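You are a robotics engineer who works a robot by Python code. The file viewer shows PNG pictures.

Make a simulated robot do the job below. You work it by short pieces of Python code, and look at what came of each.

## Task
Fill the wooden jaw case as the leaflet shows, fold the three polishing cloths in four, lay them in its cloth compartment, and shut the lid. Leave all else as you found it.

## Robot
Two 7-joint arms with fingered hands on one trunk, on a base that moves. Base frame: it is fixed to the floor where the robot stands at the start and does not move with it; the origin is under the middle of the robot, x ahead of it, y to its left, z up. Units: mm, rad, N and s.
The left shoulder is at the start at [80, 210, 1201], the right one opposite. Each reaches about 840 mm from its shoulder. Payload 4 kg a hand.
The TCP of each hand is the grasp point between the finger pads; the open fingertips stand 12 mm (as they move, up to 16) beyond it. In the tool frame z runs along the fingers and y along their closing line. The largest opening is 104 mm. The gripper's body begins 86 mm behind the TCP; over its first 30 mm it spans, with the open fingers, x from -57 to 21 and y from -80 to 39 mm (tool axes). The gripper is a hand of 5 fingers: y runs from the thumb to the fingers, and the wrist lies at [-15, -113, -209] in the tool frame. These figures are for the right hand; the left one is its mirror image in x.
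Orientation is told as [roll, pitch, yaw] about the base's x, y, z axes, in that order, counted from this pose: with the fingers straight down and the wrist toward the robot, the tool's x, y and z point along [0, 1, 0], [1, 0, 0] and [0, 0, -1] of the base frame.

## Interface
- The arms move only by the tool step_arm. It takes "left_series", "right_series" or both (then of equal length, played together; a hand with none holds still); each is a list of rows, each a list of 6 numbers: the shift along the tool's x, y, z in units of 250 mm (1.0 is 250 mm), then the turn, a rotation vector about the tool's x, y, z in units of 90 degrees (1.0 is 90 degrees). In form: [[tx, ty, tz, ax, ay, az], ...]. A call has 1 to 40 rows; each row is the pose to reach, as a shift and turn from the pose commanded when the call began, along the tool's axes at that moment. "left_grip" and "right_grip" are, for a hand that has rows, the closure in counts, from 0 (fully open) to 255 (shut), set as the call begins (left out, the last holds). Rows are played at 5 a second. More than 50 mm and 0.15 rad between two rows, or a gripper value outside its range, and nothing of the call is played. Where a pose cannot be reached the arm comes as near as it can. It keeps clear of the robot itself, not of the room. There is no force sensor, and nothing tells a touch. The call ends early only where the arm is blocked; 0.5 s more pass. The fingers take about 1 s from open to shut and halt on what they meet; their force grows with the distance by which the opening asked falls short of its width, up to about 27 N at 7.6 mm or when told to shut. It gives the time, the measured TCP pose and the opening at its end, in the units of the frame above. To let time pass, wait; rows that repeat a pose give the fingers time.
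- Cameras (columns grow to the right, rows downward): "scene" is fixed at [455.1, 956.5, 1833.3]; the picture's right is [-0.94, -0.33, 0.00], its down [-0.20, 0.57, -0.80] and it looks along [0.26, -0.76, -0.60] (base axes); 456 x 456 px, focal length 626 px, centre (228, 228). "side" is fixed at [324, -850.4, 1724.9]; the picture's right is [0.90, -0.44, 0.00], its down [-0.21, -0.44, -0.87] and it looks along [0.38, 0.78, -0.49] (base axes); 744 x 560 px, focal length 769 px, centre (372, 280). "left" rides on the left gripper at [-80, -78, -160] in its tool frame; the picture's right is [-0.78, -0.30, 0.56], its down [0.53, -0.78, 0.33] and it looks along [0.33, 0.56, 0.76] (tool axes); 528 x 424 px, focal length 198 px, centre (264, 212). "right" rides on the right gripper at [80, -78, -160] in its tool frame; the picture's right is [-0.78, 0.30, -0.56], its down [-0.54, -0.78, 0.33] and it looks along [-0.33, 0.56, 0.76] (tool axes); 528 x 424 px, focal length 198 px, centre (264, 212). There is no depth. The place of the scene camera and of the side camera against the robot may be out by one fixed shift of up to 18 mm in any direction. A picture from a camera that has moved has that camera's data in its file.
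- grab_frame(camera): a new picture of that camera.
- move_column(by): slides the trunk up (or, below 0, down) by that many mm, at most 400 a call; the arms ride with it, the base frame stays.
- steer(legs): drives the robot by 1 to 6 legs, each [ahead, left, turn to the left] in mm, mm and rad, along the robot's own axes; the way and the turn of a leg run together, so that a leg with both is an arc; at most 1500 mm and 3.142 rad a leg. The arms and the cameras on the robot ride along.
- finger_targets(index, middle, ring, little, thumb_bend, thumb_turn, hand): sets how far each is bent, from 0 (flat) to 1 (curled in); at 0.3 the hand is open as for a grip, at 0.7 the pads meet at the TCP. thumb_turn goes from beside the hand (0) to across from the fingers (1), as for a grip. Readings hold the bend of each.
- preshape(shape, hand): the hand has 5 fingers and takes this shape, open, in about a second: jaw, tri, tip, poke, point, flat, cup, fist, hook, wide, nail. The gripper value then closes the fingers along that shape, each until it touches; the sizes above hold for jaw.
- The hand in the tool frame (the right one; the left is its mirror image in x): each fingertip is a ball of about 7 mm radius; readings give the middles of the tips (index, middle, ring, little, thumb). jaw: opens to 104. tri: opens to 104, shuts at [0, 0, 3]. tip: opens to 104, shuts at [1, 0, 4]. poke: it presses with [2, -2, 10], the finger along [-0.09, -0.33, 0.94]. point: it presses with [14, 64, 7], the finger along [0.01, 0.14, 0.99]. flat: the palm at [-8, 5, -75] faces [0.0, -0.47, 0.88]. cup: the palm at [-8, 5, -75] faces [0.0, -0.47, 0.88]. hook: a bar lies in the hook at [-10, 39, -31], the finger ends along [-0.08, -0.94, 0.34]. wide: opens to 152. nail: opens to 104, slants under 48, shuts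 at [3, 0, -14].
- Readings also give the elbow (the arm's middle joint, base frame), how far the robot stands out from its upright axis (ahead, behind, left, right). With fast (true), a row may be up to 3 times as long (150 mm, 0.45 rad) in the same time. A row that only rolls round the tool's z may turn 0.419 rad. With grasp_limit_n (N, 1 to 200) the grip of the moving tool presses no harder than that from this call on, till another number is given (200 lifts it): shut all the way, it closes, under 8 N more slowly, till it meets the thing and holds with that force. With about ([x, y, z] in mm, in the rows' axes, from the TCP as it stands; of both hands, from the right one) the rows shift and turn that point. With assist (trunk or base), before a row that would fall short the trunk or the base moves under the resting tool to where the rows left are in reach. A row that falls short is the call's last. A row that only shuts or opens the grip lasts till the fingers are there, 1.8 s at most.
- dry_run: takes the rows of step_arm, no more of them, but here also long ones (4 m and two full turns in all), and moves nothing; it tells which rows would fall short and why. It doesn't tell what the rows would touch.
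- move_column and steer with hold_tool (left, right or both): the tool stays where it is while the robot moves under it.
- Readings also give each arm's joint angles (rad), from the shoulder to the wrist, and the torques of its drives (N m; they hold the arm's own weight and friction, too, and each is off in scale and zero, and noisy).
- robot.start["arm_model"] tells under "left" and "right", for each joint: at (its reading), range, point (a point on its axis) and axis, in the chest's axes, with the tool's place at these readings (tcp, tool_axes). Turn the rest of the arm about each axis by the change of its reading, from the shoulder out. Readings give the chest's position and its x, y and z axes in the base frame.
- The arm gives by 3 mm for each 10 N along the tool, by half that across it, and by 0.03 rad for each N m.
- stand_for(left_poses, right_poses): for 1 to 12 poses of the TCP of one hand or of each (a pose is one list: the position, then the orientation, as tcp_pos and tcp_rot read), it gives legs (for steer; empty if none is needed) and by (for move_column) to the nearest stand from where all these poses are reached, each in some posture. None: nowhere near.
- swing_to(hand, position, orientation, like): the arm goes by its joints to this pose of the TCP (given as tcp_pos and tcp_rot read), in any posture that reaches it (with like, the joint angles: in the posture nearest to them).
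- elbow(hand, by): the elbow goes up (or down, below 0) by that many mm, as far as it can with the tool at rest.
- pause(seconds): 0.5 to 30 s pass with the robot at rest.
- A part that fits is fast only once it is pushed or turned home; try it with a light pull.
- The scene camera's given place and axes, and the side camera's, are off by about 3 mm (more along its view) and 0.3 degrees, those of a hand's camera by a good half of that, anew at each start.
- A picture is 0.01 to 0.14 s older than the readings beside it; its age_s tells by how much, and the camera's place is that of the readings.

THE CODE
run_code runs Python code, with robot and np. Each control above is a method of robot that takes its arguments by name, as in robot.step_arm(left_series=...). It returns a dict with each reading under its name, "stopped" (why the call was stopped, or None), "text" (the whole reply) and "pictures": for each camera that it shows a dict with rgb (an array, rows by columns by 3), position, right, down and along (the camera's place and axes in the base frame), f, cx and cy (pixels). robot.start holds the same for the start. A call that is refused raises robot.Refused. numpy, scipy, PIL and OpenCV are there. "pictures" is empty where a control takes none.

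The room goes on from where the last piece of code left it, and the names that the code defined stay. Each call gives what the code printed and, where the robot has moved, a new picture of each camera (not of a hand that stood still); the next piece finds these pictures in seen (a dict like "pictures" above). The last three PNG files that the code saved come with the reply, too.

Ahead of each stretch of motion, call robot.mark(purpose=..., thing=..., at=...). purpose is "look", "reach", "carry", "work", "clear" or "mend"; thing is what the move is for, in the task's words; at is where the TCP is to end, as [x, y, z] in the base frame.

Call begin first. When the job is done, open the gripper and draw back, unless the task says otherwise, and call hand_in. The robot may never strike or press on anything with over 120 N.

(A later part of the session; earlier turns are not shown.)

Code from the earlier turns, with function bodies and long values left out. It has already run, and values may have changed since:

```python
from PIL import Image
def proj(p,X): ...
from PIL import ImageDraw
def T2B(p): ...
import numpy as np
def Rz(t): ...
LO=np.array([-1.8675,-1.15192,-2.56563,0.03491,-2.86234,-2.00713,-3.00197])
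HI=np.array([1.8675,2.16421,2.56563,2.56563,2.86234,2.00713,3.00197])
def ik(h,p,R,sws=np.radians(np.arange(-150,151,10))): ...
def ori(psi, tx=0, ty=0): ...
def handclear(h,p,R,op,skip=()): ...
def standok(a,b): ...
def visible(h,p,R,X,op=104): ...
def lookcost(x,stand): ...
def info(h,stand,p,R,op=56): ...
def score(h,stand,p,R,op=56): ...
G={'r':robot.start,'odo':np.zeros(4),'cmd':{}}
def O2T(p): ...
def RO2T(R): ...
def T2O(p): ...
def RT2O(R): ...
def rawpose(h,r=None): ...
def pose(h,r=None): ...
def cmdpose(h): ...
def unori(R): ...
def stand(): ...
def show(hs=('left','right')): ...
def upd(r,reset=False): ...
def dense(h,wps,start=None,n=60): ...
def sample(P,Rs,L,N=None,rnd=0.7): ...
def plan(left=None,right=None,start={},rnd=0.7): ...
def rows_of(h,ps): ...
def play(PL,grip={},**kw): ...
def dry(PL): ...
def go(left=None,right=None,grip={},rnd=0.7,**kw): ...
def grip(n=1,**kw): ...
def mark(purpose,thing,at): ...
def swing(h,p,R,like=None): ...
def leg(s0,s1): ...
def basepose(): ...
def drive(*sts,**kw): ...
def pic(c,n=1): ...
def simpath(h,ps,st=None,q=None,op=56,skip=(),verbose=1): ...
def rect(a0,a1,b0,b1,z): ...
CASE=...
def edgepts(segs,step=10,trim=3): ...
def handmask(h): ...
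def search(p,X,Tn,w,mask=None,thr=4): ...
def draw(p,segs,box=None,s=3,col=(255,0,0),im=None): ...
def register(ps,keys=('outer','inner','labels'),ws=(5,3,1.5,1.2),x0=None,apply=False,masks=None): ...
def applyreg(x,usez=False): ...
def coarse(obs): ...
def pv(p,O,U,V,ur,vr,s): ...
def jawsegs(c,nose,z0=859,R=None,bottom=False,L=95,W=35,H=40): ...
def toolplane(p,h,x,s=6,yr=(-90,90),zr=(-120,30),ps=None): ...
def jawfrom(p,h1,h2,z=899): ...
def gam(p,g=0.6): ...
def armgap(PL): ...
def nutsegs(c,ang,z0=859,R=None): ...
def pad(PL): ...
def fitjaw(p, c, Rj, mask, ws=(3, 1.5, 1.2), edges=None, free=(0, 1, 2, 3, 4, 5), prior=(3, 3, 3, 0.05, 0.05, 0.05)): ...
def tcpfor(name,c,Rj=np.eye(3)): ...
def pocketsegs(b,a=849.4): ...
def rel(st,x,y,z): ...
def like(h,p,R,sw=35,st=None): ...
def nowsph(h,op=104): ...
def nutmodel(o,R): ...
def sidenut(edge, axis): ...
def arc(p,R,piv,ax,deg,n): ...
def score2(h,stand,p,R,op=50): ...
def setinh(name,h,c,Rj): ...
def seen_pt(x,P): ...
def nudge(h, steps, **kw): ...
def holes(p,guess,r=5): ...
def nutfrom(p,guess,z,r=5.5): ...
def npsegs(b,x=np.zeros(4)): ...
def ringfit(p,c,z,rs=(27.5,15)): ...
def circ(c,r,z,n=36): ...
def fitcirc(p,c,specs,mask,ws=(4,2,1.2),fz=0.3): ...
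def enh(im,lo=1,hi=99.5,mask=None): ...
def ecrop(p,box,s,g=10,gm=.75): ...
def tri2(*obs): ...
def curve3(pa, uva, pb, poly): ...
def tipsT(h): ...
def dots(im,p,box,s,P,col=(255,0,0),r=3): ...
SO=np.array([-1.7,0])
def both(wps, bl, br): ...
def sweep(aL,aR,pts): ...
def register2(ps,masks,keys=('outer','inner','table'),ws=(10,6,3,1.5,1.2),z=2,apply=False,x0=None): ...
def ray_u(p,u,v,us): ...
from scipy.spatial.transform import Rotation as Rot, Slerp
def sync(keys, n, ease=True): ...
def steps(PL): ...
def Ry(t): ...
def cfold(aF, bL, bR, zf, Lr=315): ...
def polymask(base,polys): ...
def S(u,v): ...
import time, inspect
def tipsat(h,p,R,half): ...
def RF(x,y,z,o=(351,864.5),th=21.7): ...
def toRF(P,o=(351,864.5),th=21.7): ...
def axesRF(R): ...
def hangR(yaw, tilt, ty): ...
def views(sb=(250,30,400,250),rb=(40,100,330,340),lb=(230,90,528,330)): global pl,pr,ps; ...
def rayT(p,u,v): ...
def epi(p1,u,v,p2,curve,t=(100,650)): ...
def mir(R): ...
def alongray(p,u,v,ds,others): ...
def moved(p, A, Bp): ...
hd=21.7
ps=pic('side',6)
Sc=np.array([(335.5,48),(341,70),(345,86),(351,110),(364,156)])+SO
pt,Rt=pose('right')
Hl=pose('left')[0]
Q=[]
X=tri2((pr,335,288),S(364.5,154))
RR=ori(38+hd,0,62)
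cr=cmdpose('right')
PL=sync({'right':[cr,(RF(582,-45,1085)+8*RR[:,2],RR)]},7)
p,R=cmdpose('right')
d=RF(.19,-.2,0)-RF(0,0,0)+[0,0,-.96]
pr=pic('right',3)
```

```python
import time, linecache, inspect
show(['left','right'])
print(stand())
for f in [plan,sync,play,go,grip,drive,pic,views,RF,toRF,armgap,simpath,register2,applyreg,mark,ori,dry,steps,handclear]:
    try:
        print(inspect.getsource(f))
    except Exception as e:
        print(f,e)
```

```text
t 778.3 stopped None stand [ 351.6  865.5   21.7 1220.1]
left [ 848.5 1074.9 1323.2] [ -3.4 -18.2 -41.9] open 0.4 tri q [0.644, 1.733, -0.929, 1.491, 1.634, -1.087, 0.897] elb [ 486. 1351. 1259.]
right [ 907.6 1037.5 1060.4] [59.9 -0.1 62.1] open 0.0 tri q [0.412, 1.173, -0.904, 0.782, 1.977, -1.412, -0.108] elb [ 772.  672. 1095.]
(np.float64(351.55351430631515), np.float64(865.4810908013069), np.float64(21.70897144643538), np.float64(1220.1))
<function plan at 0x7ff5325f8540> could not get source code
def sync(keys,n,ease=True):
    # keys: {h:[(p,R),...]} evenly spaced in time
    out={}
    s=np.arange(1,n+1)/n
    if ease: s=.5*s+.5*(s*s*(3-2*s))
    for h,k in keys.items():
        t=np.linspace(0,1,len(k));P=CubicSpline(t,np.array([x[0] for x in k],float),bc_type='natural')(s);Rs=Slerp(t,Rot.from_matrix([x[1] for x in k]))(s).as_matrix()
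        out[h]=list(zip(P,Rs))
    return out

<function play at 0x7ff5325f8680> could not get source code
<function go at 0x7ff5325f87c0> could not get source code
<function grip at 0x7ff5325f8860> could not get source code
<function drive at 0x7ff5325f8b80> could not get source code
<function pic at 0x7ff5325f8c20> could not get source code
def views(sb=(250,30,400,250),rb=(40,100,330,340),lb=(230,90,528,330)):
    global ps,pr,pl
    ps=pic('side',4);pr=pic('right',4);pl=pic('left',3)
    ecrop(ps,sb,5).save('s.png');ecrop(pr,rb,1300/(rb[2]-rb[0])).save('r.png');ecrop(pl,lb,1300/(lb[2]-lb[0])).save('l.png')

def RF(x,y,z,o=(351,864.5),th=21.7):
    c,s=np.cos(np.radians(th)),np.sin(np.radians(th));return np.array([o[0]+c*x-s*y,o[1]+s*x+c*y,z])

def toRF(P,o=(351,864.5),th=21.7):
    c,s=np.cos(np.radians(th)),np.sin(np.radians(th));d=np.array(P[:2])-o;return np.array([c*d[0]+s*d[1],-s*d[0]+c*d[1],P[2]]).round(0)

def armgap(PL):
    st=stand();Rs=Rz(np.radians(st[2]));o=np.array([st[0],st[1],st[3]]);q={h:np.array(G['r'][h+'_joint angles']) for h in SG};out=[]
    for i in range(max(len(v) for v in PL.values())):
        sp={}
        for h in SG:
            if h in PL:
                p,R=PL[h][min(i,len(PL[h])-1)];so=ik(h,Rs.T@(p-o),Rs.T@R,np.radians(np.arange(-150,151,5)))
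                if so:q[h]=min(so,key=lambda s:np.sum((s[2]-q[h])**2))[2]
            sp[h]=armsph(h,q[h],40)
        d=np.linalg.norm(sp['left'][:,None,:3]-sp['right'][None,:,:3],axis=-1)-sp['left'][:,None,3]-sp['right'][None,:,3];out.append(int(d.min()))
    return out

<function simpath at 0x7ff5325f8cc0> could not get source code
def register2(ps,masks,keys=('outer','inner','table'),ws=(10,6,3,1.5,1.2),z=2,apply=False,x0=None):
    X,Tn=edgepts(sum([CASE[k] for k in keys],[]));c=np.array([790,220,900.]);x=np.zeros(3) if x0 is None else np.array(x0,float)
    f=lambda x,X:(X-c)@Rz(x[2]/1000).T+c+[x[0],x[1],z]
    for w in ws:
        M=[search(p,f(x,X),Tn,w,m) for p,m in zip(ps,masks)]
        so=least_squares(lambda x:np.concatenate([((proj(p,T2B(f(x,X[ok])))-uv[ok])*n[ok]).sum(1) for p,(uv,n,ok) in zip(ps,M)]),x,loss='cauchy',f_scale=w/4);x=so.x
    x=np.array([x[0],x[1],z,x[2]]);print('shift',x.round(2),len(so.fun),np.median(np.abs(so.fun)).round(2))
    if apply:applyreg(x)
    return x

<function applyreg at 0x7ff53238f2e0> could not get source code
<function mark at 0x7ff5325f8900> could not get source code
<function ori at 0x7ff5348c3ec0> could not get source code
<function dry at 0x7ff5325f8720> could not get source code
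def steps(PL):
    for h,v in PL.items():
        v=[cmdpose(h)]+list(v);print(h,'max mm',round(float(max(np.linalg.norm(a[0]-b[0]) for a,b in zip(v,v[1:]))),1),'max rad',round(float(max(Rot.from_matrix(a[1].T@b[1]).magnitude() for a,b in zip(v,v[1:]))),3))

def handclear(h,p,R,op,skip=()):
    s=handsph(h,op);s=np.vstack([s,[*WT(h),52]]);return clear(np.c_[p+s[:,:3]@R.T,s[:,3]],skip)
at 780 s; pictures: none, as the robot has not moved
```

```python
import re
def src(name):
    out=None
    for k in sorted([k for k in linecache.cache if k.startswith('code')],key=lambda s:int(re.sub(r'\D','',s) or 0)):
        e=linecache.cache[k]
        if len(e)<3: continue
        L=e[2]
        for i,l in enumerate(L):
            if l.startswith('def '+name+'('):
                j=i+1
                while j<len(L) and (L[j].startswith(' ') or L[j].strip()==''): j+=1
                out=''.join(L[i:j])
    return out
for n in ['plan','play','go','grip','drive','pic','simpath','mark','ori','dry','applyreg','clear','arc','ortho','ecrop']:
    print(src(n))
ps=pic('side',4);ecrop(ps,(0,0,744,560),1.8).save('s.png')
```

```text
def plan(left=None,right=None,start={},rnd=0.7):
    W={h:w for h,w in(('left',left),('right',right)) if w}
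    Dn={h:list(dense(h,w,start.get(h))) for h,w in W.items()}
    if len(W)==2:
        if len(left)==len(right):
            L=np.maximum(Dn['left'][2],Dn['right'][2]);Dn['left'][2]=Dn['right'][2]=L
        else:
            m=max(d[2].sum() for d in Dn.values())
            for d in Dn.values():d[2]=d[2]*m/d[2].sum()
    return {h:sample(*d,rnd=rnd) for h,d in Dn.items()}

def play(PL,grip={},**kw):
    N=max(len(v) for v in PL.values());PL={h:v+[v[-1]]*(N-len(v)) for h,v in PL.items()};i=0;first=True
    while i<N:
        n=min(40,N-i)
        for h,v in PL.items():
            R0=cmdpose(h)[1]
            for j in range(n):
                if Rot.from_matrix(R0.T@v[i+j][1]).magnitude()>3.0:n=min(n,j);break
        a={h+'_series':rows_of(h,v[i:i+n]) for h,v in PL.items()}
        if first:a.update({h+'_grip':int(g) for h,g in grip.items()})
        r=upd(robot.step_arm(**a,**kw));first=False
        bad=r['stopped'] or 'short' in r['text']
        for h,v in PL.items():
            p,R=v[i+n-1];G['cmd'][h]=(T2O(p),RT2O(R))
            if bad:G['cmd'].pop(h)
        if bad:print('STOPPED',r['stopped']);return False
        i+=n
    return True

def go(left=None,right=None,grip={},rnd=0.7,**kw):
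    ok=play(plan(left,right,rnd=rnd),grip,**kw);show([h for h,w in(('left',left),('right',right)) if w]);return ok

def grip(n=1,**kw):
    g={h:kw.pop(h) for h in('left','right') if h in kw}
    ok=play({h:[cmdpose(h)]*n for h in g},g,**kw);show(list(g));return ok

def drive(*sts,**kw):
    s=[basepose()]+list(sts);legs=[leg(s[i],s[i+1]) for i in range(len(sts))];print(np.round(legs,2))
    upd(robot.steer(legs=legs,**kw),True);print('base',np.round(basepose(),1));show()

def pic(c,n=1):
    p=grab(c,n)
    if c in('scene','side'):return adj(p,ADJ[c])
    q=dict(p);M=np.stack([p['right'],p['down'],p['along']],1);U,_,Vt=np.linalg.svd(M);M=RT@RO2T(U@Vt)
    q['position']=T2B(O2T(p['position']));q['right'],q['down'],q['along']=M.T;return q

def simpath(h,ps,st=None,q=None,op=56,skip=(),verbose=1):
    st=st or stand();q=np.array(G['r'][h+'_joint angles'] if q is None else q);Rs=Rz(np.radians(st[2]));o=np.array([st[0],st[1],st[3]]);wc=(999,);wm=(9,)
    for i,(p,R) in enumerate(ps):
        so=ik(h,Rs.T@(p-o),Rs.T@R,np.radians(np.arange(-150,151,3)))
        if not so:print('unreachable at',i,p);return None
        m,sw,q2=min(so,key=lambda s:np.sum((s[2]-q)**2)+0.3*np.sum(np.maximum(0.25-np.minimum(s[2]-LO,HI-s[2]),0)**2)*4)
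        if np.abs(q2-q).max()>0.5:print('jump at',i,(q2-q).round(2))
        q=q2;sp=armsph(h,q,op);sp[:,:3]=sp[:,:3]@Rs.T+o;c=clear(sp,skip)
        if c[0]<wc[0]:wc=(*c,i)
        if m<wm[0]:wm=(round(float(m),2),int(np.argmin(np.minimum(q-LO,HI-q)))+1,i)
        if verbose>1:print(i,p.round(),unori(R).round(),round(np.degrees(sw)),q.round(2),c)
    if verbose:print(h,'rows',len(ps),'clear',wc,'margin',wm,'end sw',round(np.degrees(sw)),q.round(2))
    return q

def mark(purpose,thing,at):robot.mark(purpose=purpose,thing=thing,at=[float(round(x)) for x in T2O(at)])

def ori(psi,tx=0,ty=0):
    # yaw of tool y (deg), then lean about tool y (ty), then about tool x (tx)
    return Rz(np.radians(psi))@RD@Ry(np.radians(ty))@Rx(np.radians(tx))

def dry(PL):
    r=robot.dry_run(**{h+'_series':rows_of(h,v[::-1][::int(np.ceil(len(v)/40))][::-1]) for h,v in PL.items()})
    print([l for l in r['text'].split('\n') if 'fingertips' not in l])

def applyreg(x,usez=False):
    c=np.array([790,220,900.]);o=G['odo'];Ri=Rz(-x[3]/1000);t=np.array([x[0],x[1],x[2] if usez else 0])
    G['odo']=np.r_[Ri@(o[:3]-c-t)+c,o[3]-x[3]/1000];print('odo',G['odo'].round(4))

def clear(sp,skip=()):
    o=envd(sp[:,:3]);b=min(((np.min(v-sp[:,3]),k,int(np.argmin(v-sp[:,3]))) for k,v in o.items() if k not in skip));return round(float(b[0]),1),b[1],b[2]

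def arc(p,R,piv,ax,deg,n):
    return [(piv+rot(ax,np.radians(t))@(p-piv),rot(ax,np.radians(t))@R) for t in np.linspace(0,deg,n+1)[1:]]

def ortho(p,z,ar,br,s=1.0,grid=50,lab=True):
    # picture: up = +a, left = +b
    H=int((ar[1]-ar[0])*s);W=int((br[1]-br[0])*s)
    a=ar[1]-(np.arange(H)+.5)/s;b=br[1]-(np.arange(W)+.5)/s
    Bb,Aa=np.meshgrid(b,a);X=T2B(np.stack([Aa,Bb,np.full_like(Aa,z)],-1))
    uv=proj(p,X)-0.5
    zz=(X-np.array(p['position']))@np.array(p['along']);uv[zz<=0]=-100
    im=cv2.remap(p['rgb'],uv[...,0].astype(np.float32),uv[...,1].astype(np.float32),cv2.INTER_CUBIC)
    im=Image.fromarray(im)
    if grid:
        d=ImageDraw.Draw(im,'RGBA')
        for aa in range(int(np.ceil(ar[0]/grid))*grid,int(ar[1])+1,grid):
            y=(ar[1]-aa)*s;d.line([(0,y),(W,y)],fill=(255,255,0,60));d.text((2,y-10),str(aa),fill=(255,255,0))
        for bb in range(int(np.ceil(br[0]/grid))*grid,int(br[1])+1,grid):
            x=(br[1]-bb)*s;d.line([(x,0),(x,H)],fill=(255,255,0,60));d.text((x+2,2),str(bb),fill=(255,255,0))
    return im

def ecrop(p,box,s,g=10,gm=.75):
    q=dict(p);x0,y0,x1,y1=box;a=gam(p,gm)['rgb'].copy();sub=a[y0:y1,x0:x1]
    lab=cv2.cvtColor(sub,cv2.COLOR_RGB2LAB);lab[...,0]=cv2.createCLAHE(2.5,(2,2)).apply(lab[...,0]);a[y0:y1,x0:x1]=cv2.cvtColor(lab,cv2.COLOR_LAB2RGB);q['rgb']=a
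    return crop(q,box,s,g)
at 780 s; pictures: s.png
```

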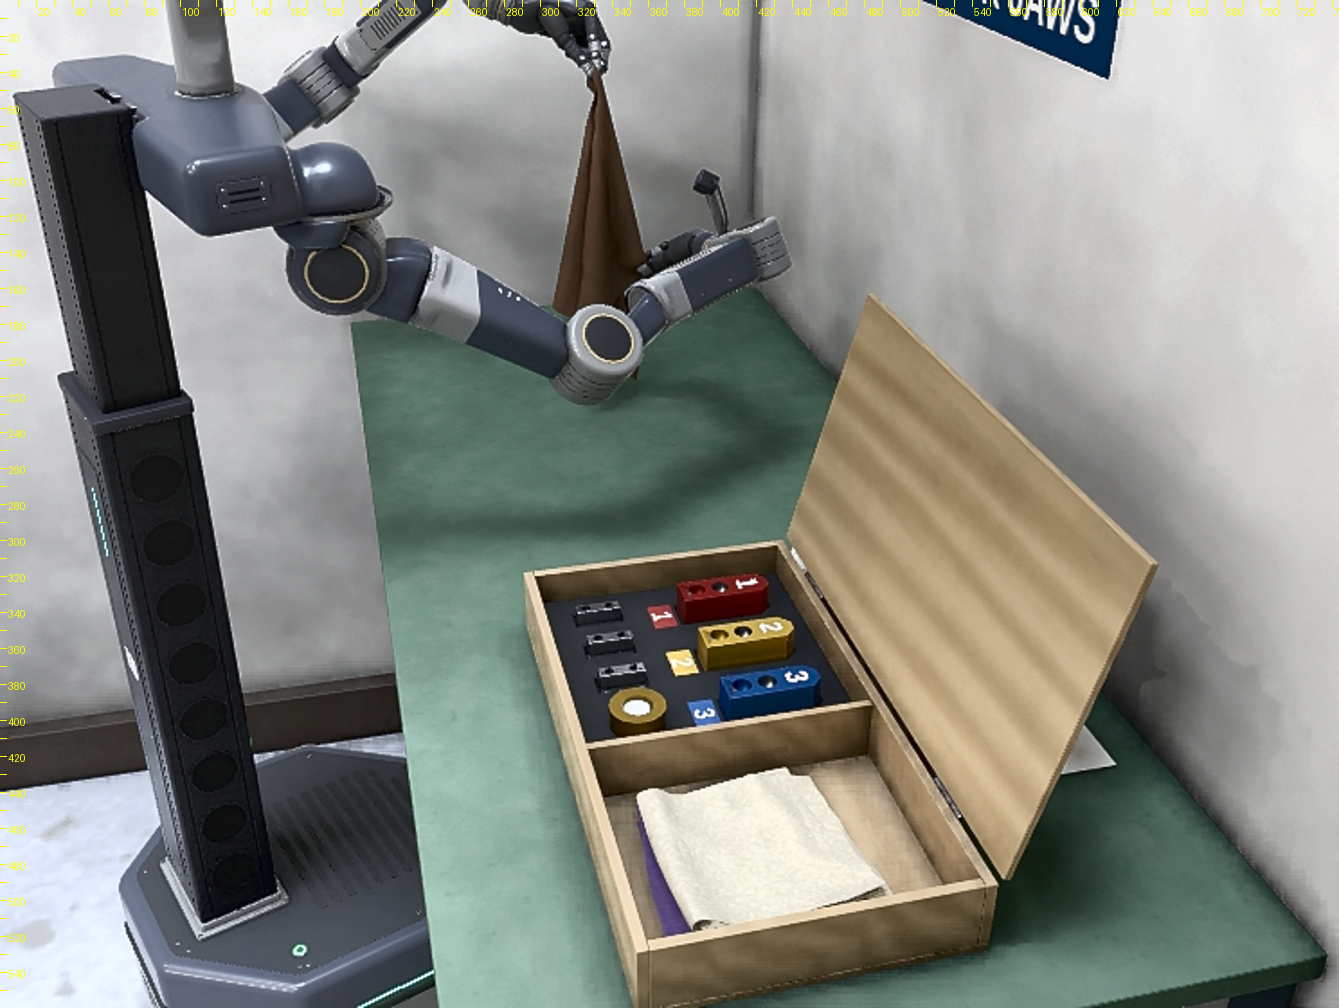

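```python
hd=21.7
pL0,RL0=cmdpose('left');pR0,RR0=cmdpose('right')
print(toRF(pL0),toRF(pR0),np.linalg.norm(pL0-pR0))
def slerpR(A,B,t):return Slerp([0,1],Rot.from_matrix([A,B]))([t]).as_matrix()[0]
def spread(xe,ze,half,RLe,RRe,n=18):
    c0=(pL0+pR0)/2;c1=RF(xe,0,ze);d0=(pL0-pR0);L0=np.linalg.norm(d0);d0=d0/L0;d1=RF(0,1,0)-RF(0,0,0)
    om=np.arccos(d0@d1);K={'left':[],'right':[]}
    for t in np.linspace(0,1,7):
        d=(np.sin((1-t)*om)*d0+np.sin(t*om)*d1)/np.sin(om);L=L0+(2*half-L0)*min(1,t*4);c=c0+(c1-c0)*t
        K['left'].append((c+d*L/2,slerpR(RL0,RLe,t)));K['right'].append((c-d*L/2,slerpR(RR0,RRe,t)))
    return sync(K,n)
for xe,ze in[(540,1230),(500,1210)]:
    PL=spread(xe,ze,129,ori(hd-17,-26,0),ori(hd+16,-26,0))
    steps(PL);print(armgap(PL))
    for h in PL:simpath(h,PL[h],op=5)
dry(PL)
```

```text
[ 540.   12. 1322.] [ 582.  -44. 1060.] 271.0095706291444
left max mm 11.3 max rad 0.053
right max mm 14.1 max rad 0.09
[185, 187, 190, 195, 200, 207, 208, 209, 210, 209, 208, 208, 201, 184, 168, 154, 142, 133]
left rows 18 clear (8.3, 'wall2', 35, 13) margin (0.41, 2, 2) end sw 69 [ 0.83  1.59 -0.97  1.9   1.04 -1.31  0.72]
right rows 18 clear (140.0, 'case', 35, 7) margin (0.54, 2, 17) end sw 72 [ 0.84  1.62 -1.    1.91  1.05 -1.29  0.76]
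left max mm 12.3 max rad 0.053
right max mm 13.8 max rad 0.09
[185, 187, 190, 195, 200, 207, 208, 209, 210, 209, 208, 208, 201, 184, 168, 154, 142, 133]
left rows 18 clear (3.4, 'wall2', 35, 13) margin (0.42, 2, 0) end sw 69 [ 0.89  1.54 -0.97  2.07  1.02 -1.36  0.8 ]
right rows 18 clear (124.7, 'case', 35, 8) margin (0.49, 4, 17) end sw 69 [ 0.88  1.54 -0.96  2.08  1.01 -1.38  0.82]
['every row is in reach']
at 780 s; pictures: scene, side
```

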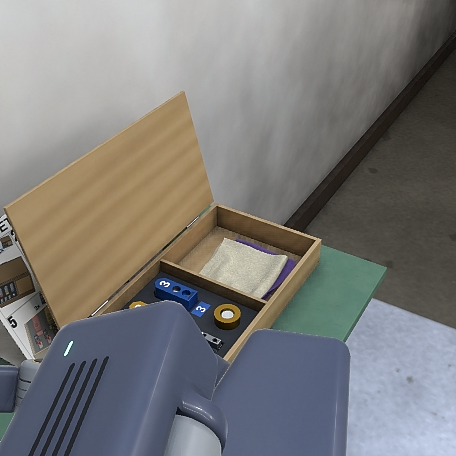

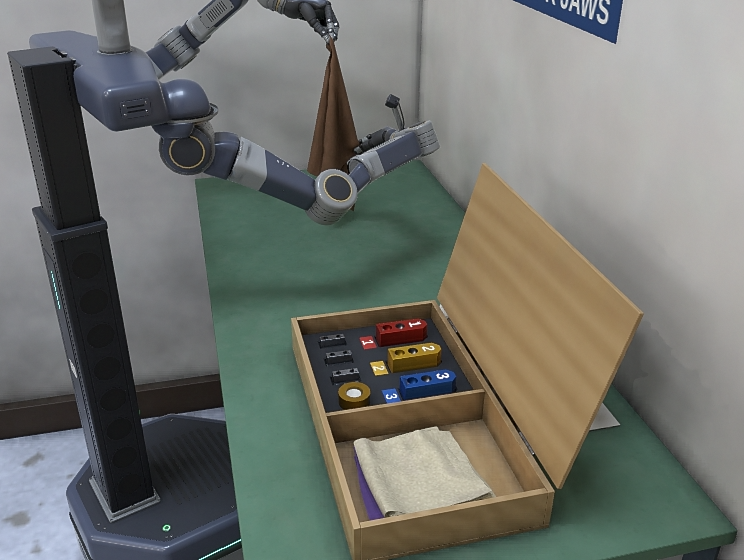

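```python
mark('carry','brown polishing cloth',[540,860,1322])
drive((0,850,0))
ps=pic('side',3);ecrop(ps,(0,0,744,560),1.8).save('s.png')
```

```text
[[-342.92   56.14   -0.38]]
base [  2.7 856.8  -1.2]
t 782.6 stopped None stand [   9.8  853.2   -1.2 1221.3]
left [ 549.5  856.1 1321. ] [-26.1 -18.1 -41.9] open 0.4 tri q [0.644, 1.733, -0.929, 1.491, 1.632, -1.087, 0.899] elb [ 321. 1250. 1259.]
right [ 591.   798.5 1058.3] [37.2 -0.4 62.1] open 0.0 tri q [0.41, 1.173, -0.904, 0.78, 1.977, -1.414, -0.11] elb [ 320.  515. 1092.]
at 784 s; pictures: scene, right, left, side, s.png
```

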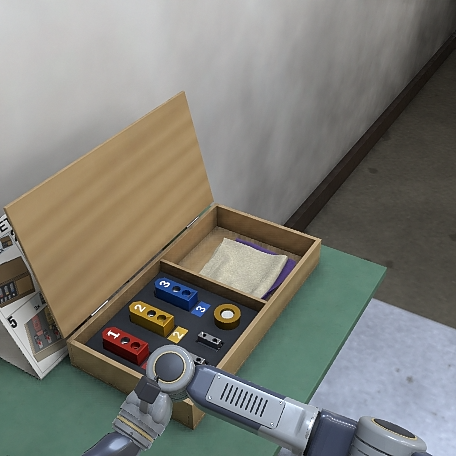

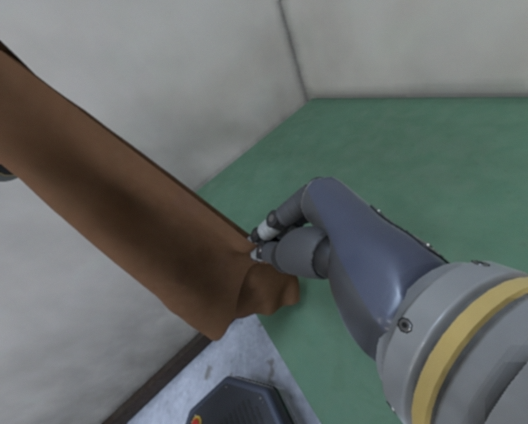

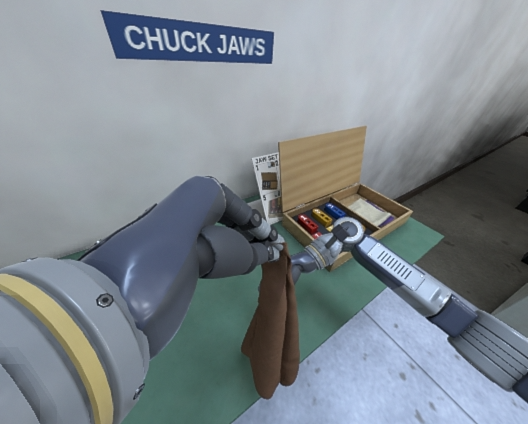

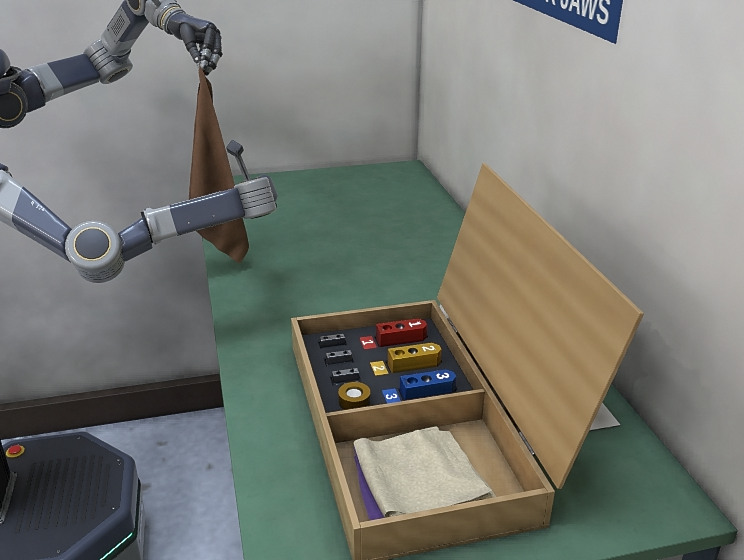

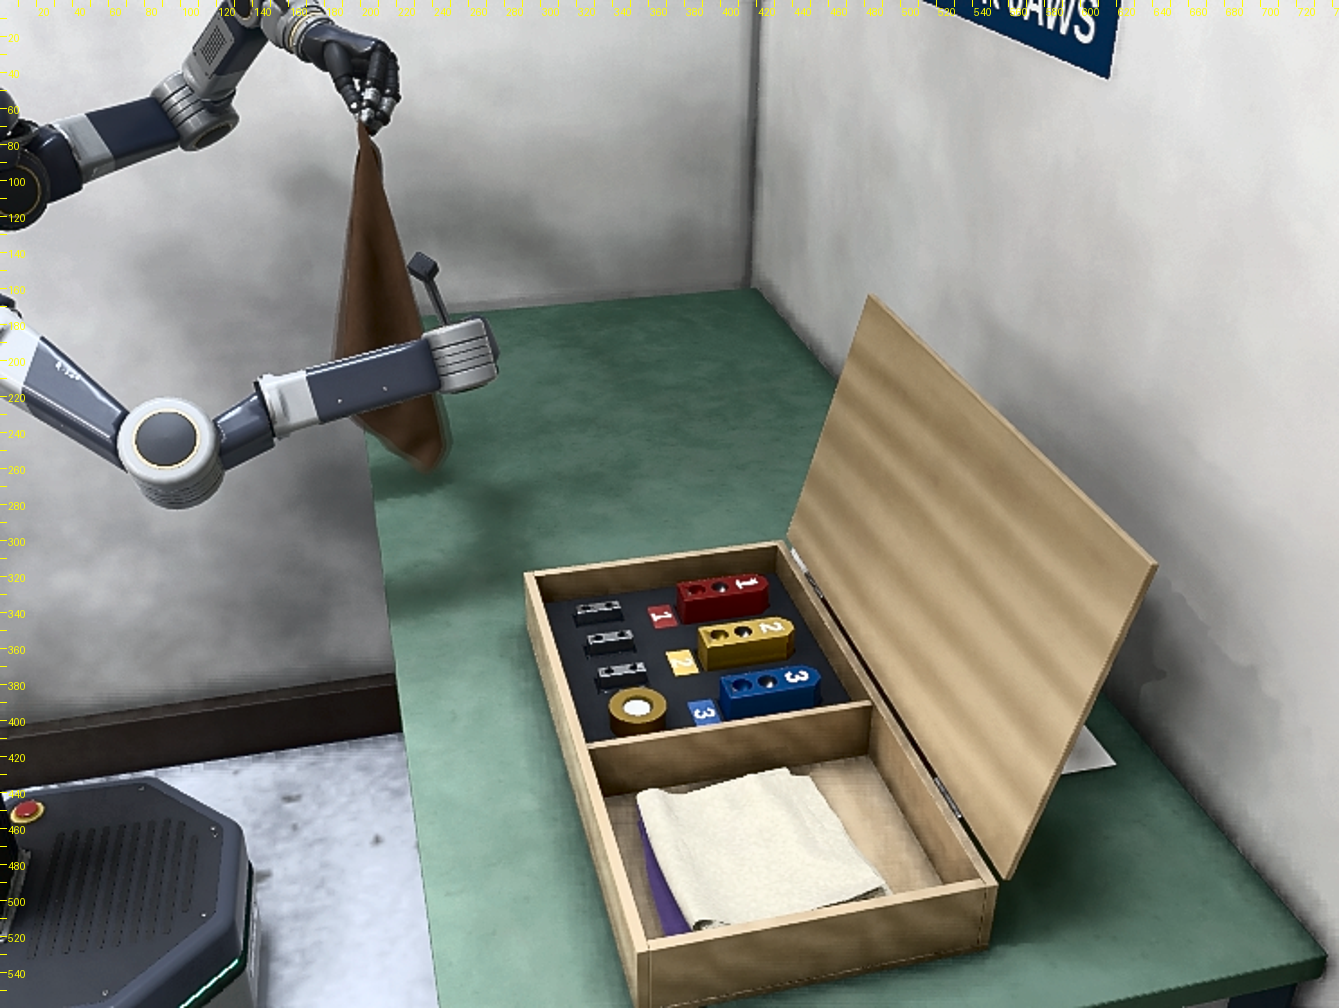

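```python
time.sleep(2)
pl=pic('left',4);pr=pic('right',4)
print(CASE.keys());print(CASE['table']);print(src('search'));print(src('edgepts'))
def overlay(p,keys,s=2.5,x=None):
    im=Image.fromarray(gam(p,.8)['rgb']).resize((int(p['rgb'].shape[1]*s),int(p['rgb'].shape[0]*s)),Image.BICUBIC);d=ImageDraw.Draw(im)
    X,Tn=edgepts(sum([CASE[k] for k in keys],[]));XB=T2B(X);ok=(XB-np.array(p['position']))@np.array(p['along'])>20
    for u,v in proj(p,XB[ok]):d.ellipse([u*s-1,v*s-1,u*s+1,v*s+1],fill=(255,0,0))
    return im
overlay(pl,('outer','inner','table')).save('l.png');overlay(pr,('outer','inner','table')).save('r.png')
```

```text
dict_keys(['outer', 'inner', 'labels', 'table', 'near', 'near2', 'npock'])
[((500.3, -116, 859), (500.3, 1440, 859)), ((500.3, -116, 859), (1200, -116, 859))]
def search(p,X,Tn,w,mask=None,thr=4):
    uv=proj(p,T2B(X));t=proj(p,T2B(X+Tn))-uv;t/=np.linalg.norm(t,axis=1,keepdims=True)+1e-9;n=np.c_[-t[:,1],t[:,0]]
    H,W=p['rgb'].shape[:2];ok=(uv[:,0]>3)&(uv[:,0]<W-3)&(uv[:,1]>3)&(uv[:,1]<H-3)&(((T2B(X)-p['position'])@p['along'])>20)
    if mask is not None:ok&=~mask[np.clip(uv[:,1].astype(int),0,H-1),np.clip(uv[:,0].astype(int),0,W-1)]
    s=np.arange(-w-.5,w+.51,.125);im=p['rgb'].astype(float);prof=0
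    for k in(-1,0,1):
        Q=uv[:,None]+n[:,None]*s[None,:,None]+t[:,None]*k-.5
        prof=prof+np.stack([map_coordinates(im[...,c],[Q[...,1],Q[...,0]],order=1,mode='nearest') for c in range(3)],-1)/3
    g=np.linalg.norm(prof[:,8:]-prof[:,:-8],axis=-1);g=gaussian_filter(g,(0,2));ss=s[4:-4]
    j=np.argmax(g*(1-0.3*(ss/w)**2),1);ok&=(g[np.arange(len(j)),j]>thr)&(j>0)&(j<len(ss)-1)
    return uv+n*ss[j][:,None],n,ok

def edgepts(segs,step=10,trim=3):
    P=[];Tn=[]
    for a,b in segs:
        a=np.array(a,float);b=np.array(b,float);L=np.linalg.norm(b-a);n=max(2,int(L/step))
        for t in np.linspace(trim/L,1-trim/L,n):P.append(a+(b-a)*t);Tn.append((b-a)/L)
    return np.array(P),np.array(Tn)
at 791 s; pictures: l.png, r.png
```

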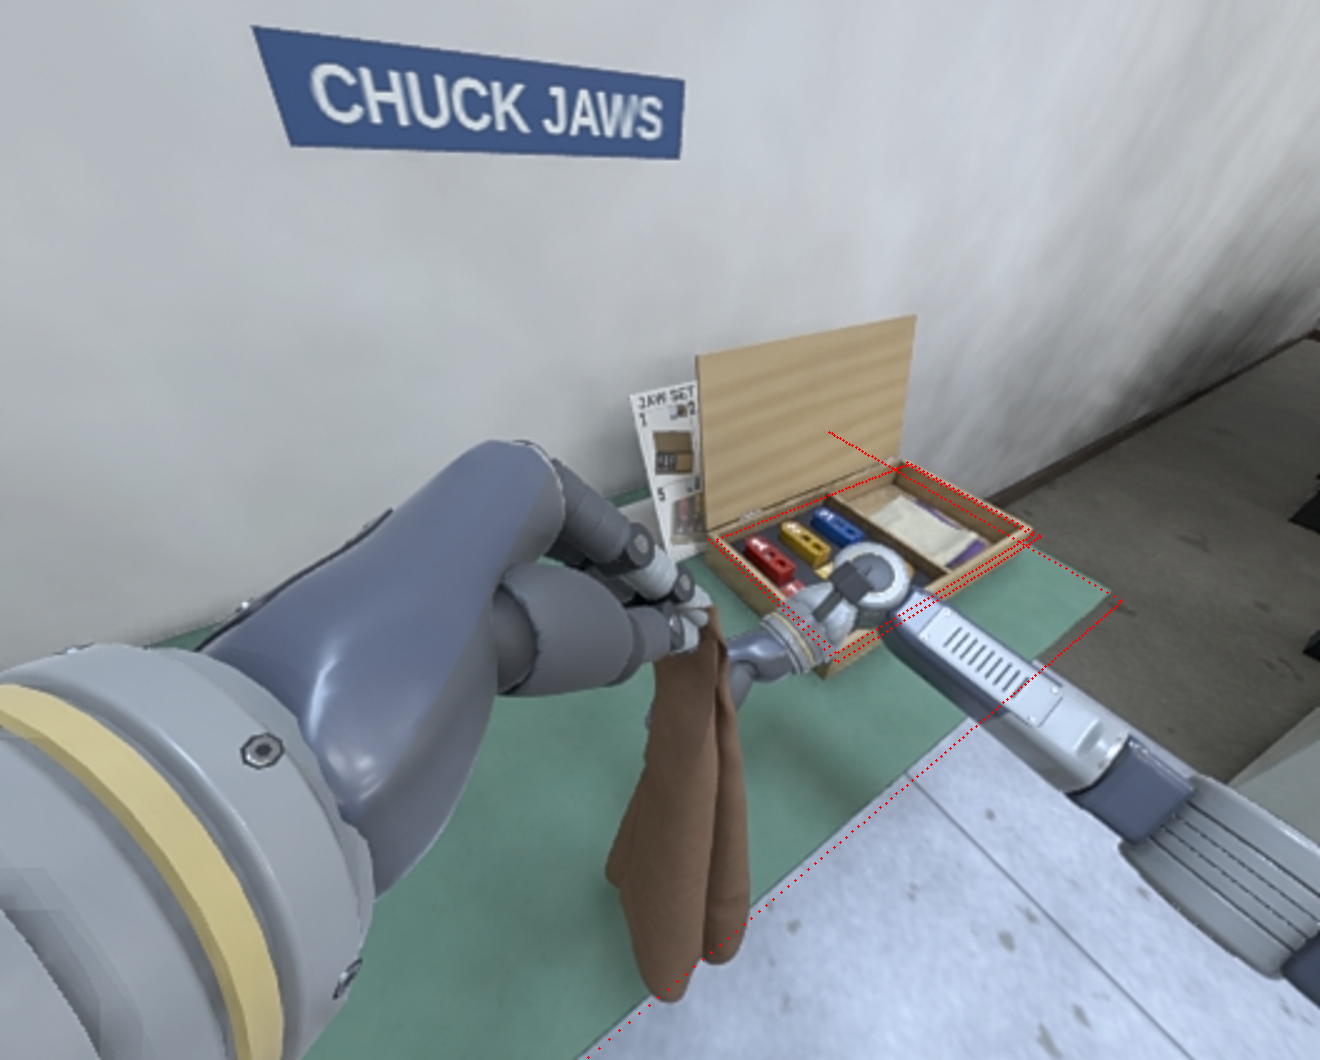

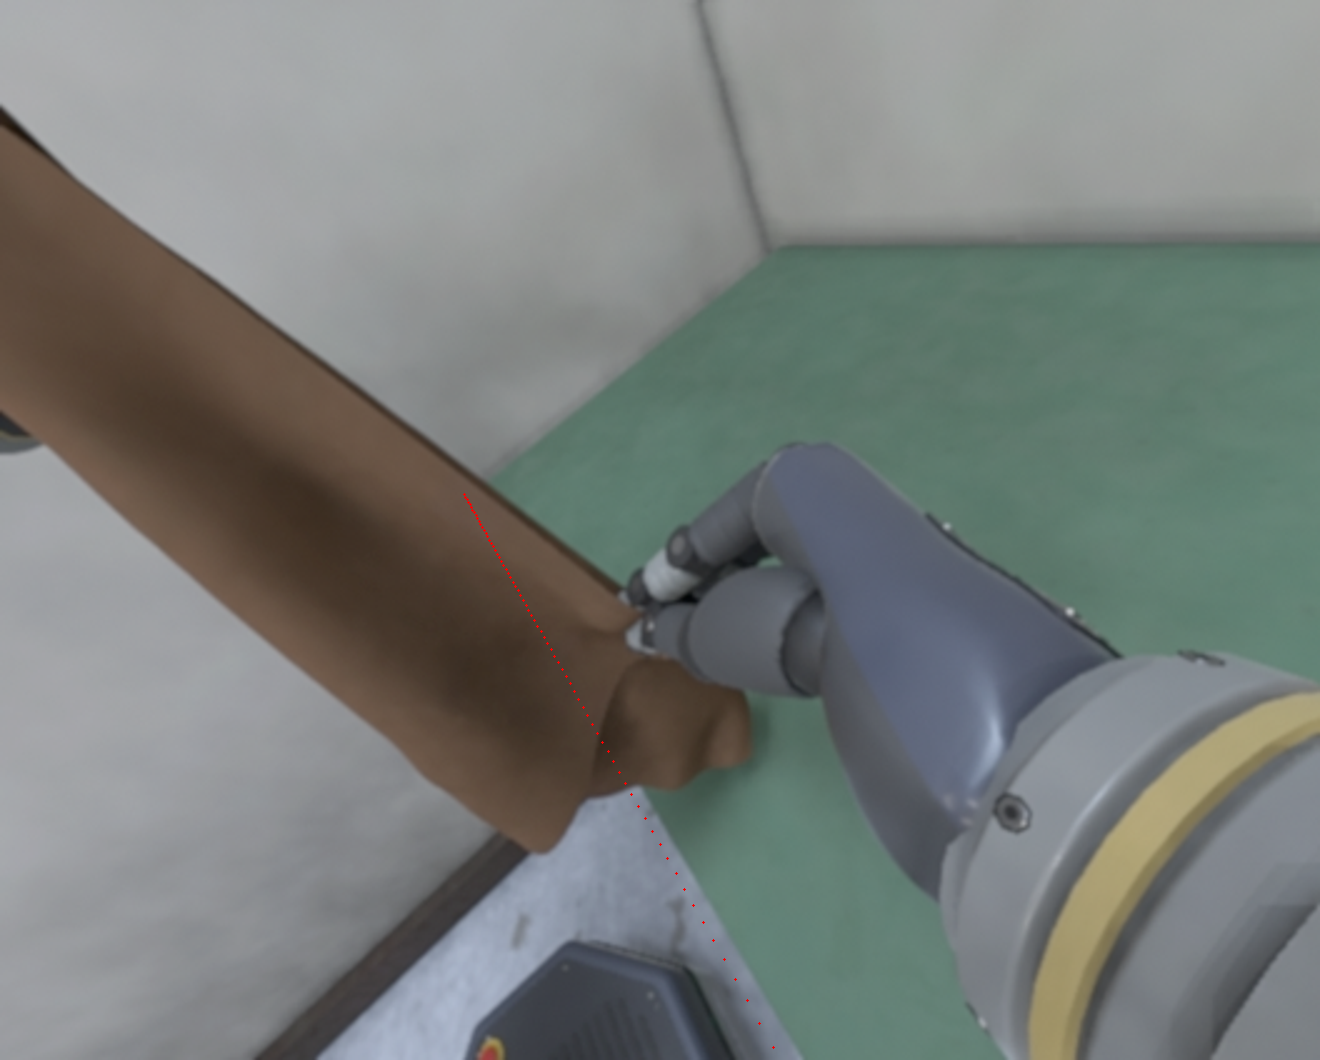

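```python
pL0,RL0=cmdpose('left');pR0,RR0=cmdpose('right')
print(pL0,pR0,np.linalg.norm(pL0-pR0))
def spread(c1,half,RLe,RRe,n=16):
    c0=(pL0+pR0)/2;c1=np.array(c1,float);d0=(pL0-pR0);L0=np.linalg.norm(d0);d0=d0/L0;d1=np.array([0,1.,0])
    om=np.arccos(d0@d1);K={'left':[],'right':[]}
    for t in np.linspace(0,1,7):
        d=(np.sin((1-t)*om)*d0+np.sin(t*om)*d1)/np.sin(om);L=L0+(2*half-L0)*min(1,t*4);c=c0+(c1-c0)*t
        K['left'].append((c+d*L/2,slerpR(RL0,RLe,t)));K['right'].append((c-d*L/2,slerpR(RR0,RRe,t)))
    return sync(K,n)
PL=spread((520,850,1215),130,ori(-15,-22,-12),ori(15,-22,12))
steps(PL);print(armgap(PL))
for h in PL:simpath(h,PL[h],op=5)
dry(PL)
```

```text
[ 549.485  856.053 1321.   ] [ 591.049  798.518 1058.3  ] 272.11973467574904
left max mm 13.9 max rad 0.044
right max mm 15.5 max rad 0.086
[188, 192, 198, 205, 213, 217, 217, 217, 217, 217, 218, 218, 213, 198, 185, 176]
left rows 16 clear (72.7, 'wall2', 35, 13) margin (0.43, 2, 3) end sw 69 [ 0.96  1.56 -0.97  1.98  1.19 -1.28  0.88]
right rows 16 clear (179.2, 'table', 11, 0) margin (0.61, 4, 15) end sw 66 [ 0.89  1.53 -0.95  1.95  1.16 -1.3   0.84]
['every row is in reach']
at 795 s; pictures: scene, side
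```

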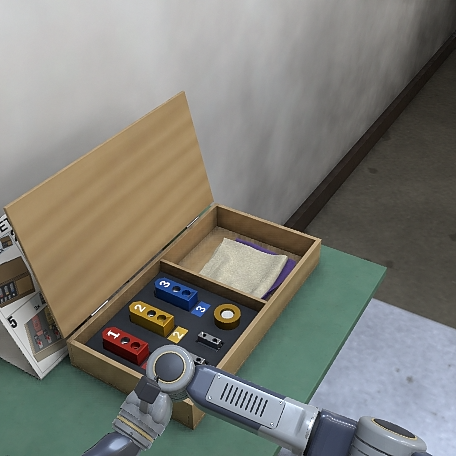

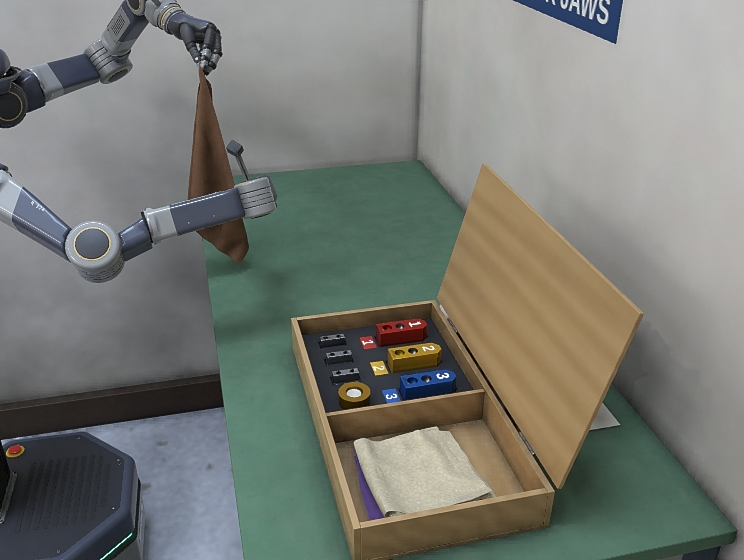

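```python
ks=sorted([k for k in linecache.cache if k.startswith('code') and len(linecache.cache[k])>2],key=lambda s:int(re.sub(r'\D','',s) or 0))
print(len(ks),ks[-3:])
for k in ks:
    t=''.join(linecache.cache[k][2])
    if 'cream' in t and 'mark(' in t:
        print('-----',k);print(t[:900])
```

```text
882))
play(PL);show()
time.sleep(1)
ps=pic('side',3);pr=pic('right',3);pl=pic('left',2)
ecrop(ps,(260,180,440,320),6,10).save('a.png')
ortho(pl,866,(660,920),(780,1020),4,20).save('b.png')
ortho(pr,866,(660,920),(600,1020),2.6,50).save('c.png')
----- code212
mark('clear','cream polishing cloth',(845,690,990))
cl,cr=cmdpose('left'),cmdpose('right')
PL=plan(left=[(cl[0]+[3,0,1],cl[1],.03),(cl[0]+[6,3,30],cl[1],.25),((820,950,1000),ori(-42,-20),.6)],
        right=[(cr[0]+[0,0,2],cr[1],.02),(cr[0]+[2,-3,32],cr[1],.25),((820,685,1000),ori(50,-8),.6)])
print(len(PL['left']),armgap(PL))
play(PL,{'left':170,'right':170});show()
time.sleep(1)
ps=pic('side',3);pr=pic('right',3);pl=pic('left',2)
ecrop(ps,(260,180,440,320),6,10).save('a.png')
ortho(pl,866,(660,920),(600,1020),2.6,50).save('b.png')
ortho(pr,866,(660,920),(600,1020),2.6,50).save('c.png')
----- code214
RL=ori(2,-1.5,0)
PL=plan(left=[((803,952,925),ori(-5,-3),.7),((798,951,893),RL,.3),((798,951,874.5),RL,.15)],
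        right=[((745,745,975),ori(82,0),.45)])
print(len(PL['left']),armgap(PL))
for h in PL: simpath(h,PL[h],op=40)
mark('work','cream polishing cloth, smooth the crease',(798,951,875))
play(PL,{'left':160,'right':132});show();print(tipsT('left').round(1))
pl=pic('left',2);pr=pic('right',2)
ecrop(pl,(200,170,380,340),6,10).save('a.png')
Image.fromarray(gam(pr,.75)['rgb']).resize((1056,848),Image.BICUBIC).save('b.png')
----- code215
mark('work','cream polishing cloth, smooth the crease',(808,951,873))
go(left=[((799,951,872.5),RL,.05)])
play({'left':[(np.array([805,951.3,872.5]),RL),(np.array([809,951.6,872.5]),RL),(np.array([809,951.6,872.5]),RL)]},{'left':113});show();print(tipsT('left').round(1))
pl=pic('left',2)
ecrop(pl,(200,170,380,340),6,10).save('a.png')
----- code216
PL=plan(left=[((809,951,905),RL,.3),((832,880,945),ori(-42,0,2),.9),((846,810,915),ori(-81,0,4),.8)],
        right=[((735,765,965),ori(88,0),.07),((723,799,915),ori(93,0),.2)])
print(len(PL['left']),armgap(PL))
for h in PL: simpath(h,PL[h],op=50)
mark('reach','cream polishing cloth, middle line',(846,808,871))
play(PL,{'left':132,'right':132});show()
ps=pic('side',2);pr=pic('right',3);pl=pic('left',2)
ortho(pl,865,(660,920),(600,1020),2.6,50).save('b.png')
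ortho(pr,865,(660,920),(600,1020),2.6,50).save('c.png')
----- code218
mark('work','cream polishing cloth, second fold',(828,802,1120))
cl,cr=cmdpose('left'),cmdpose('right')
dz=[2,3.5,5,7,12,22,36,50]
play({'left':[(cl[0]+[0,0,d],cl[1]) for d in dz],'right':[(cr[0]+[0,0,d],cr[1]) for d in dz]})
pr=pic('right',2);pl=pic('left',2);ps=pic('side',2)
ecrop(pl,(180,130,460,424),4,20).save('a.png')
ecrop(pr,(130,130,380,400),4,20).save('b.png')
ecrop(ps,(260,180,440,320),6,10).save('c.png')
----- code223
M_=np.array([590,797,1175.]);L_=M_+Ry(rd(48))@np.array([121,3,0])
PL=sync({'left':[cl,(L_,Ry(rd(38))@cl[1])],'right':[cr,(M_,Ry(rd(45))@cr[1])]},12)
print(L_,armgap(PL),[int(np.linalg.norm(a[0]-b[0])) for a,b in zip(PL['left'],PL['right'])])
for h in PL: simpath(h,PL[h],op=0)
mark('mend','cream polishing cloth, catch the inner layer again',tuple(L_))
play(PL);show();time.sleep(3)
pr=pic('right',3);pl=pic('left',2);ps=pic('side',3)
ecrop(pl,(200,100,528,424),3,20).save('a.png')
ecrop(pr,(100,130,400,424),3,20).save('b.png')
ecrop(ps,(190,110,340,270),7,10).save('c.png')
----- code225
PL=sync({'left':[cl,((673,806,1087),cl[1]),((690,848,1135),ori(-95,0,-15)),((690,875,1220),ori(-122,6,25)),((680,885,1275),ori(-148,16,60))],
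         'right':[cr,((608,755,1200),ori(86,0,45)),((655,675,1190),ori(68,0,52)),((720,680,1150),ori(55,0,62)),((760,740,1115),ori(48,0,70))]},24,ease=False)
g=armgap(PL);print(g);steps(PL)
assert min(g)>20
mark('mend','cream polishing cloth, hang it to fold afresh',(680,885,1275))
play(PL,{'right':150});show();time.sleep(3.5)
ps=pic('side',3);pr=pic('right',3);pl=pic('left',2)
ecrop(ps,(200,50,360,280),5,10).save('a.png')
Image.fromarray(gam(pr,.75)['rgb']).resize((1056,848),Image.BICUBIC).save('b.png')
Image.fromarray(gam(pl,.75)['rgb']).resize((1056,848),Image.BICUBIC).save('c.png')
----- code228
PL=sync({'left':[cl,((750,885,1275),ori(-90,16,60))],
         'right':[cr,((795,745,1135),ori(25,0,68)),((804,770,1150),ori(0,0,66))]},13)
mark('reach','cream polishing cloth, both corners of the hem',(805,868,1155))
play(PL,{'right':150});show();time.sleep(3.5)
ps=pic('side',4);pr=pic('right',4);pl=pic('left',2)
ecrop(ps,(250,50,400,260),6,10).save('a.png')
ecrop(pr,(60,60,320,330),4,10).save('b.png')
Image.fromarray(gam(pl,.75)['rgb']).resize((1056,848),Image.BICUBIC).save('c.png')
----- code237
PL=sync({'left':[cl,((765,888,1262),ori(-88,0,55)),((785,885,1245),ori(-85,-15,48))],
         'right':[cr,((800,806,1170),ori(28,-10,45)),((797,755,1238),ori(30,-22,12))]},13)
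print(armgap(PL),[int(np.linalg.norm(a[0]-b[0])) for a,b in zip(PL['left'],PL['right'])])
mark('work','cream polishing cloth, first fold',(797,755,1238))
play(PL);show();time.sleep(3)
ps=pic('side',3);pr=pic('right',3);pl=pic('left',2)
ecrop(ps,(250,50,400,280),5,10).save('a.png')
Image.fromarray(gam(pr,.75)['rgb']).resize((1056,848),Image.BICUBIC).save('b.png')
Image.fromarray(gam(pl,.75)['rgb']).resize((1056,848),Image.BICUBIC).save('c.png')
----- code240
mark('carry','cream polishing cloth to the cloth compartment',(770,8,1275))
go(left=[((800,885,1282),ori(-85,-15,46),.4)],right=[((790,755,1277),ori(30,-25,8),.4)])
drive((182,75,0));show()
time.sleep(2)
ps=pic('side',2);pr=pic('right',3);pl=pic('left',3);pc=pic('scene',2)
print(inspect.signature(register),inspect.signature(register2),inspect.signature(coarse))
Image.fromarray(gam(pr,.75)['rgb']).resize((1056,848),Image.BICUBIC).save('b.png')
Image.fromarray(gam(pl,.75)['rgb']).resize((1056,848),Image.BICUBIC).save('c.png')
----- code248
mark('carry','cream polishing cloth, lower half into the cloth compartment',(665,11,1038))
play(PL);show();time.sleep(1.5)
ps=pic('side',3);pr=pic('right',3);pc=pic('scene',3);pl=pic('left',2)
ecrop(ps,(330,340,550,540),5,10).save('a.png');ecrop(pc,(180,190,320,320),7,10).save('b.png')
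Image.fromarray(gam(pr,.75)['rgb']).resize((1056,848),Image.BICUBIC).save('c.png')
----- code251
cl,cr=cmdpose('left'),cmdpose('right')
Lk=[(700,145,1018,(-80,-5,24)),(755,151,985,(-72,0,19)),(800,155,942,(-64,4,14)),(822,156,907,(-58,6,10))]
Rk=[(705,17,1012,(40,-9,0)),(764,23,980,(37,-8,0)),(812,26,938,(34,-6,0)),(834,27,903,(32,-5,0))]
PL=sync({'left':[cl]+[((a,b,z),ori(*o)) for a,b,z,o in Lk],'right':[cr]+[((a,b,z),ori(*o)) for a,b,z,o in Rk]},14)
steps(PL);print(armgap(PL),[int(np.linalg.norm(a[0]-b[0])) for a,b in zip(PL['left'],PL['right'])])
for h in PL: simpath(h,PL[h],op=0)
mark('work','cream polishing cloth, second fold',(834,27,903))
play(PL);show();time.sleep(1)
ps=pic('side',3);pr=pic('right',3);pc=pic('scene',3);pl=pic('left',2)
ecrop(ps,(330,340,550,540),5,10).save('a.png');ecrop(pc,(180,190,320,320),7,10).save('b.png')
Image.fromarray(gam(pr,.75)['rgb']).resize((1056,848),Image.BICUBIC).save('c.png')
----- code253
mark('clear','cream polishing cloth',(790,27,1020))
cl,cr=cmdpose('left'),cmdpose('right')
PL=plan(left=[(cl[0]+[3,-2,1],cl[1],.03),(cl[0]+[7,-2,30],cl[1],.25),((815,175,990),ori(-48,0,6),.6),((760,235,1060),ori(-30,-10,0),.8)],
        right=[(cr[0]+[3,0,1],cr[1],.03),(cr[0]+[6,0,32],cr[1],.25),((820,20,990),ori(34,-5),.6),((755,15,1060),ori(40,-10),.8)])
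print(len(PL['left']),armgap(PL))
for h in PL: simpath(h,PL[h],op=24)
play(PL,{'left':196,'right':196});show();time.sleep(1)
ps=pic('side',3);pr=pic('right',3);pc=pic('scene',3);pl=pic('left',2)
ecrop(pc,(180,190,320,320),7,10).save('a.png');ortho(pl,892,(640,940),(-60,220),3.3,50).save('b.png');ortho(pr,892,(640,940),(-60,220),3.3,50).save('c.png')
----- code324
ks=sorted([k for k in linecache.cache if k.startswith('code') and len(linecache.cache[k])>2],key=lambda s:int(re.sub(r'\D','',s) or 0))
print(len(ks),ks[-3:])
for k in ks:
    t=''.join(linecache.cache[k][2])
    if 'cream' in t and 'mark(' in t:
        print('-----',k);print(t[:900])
at 795 s; pictures: none, as the robot has not moved
```

```python
print(src('ik'));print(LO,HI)
SW=np.radians(np.arange(-150,151,10))
def marg(h,p,R,st):
    Rs=Rz(np.radians(st[2]));o=np.array([st[0],st[1],st[3]]);so=ik(h,Rs.T@(np.array(p,float)-o),Rs.T@R,SW)
    so=[s for s in so if np.radians(5)<s[1]<np.radians(110)] if so else []
    return max([s[0] for s in so]) if so else -1
B0=880
KEYS=[('left',(490,B0-30,1185),ori(60,0,-45)),('right',(752,B0-30,1185),ori(80,-10,0)),
('left',(490,B0+275,897),ori(55,0,-45)),('right',(752,B0+275,897),ori(72,0,0)),
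('left',(490,B0+18,888),ori(15,-50,-10)),('right',(752,B0+18,888),ori(85,-35,0)),
('left',(482,B0+135,868),ori(-30,-65,0)),('right',(482,B0+18,866),ori(30,-65,0))]
t0=time.time();res=[]
for th in(0,15,25,35,45):
  for a in(0,50,100,150,200):
    for b in(650,720,790,853):
      for z in(1100,1160,1220):
        m=[marg(h,p,R,(a,b,th,z)) for h,p,R in KEYS];res.append((min(m),(a,b,th,z),np.round(m,2)))
res.sort(key=lambda r:-r[0])
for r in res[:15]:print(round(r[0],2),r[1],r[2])
print(time.time()-t0)
```

```text
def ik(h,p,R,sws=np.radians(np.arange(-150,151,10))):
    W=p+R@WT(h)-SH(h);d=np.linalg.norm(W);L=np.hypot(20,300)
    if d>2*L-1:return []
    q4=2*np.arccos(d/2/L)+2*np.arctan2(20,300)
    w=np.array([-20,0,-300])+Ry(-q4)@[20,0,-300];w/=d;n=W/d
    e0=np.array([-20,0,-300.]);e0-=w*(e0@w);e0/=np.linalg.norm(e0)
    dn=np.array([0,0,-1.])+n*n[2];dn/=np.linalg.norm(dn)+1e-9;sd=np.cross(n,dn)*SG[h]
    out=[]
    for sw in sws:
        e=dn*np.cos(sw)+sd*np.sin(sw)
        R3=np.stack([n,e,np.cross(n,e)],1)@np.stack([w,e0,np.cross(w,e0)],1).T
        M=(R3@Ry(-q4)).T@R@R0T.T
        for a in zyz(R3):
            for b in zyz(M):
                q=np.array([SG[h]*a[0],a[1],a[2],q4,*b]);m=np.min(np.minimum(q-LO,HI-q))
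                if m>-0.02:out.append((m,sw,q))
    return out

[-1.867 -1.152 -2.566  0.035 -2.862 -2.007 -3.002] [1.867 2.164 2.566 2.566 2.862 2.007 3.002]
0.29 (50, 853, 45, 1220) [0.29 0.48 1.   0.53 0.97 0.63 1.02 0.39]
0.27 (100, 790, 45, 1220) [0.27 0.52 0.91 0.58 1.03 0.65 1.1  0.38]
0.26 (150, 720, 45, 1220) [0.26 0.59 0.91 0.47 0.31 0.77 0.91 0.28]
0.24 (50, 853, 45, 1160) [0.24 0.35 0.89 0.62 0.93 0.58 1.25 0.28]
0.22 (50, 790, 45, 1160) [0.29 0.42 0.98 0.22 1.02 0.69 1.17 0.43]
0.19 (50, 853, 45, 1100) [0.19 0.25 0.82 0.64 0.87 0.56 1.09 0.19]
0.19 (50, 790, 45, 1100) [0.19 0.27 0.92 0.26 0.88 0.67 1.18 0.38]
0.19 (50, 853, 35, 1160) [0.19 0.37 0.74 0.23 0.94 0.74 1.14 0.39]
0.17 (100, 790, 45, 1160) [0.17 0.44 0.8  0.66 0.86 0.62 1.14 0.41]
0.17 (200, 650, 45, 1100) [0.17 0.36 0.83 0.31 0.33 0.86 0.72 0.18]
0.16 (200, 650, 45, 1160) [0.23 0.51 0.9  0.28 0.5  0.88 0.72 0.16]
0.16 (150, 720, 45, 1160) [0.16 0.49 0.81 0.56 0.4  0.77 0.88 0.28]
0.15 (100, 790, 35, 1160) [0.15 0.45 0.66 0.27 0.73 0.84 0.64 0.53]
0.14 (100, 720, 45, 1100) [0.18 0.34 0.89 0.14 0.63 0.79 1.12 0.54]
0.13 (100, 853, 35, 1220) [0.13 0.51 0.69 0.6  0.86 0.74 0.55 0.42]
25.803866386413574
at 795 s; pictures: none, as the robot has not moved
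```

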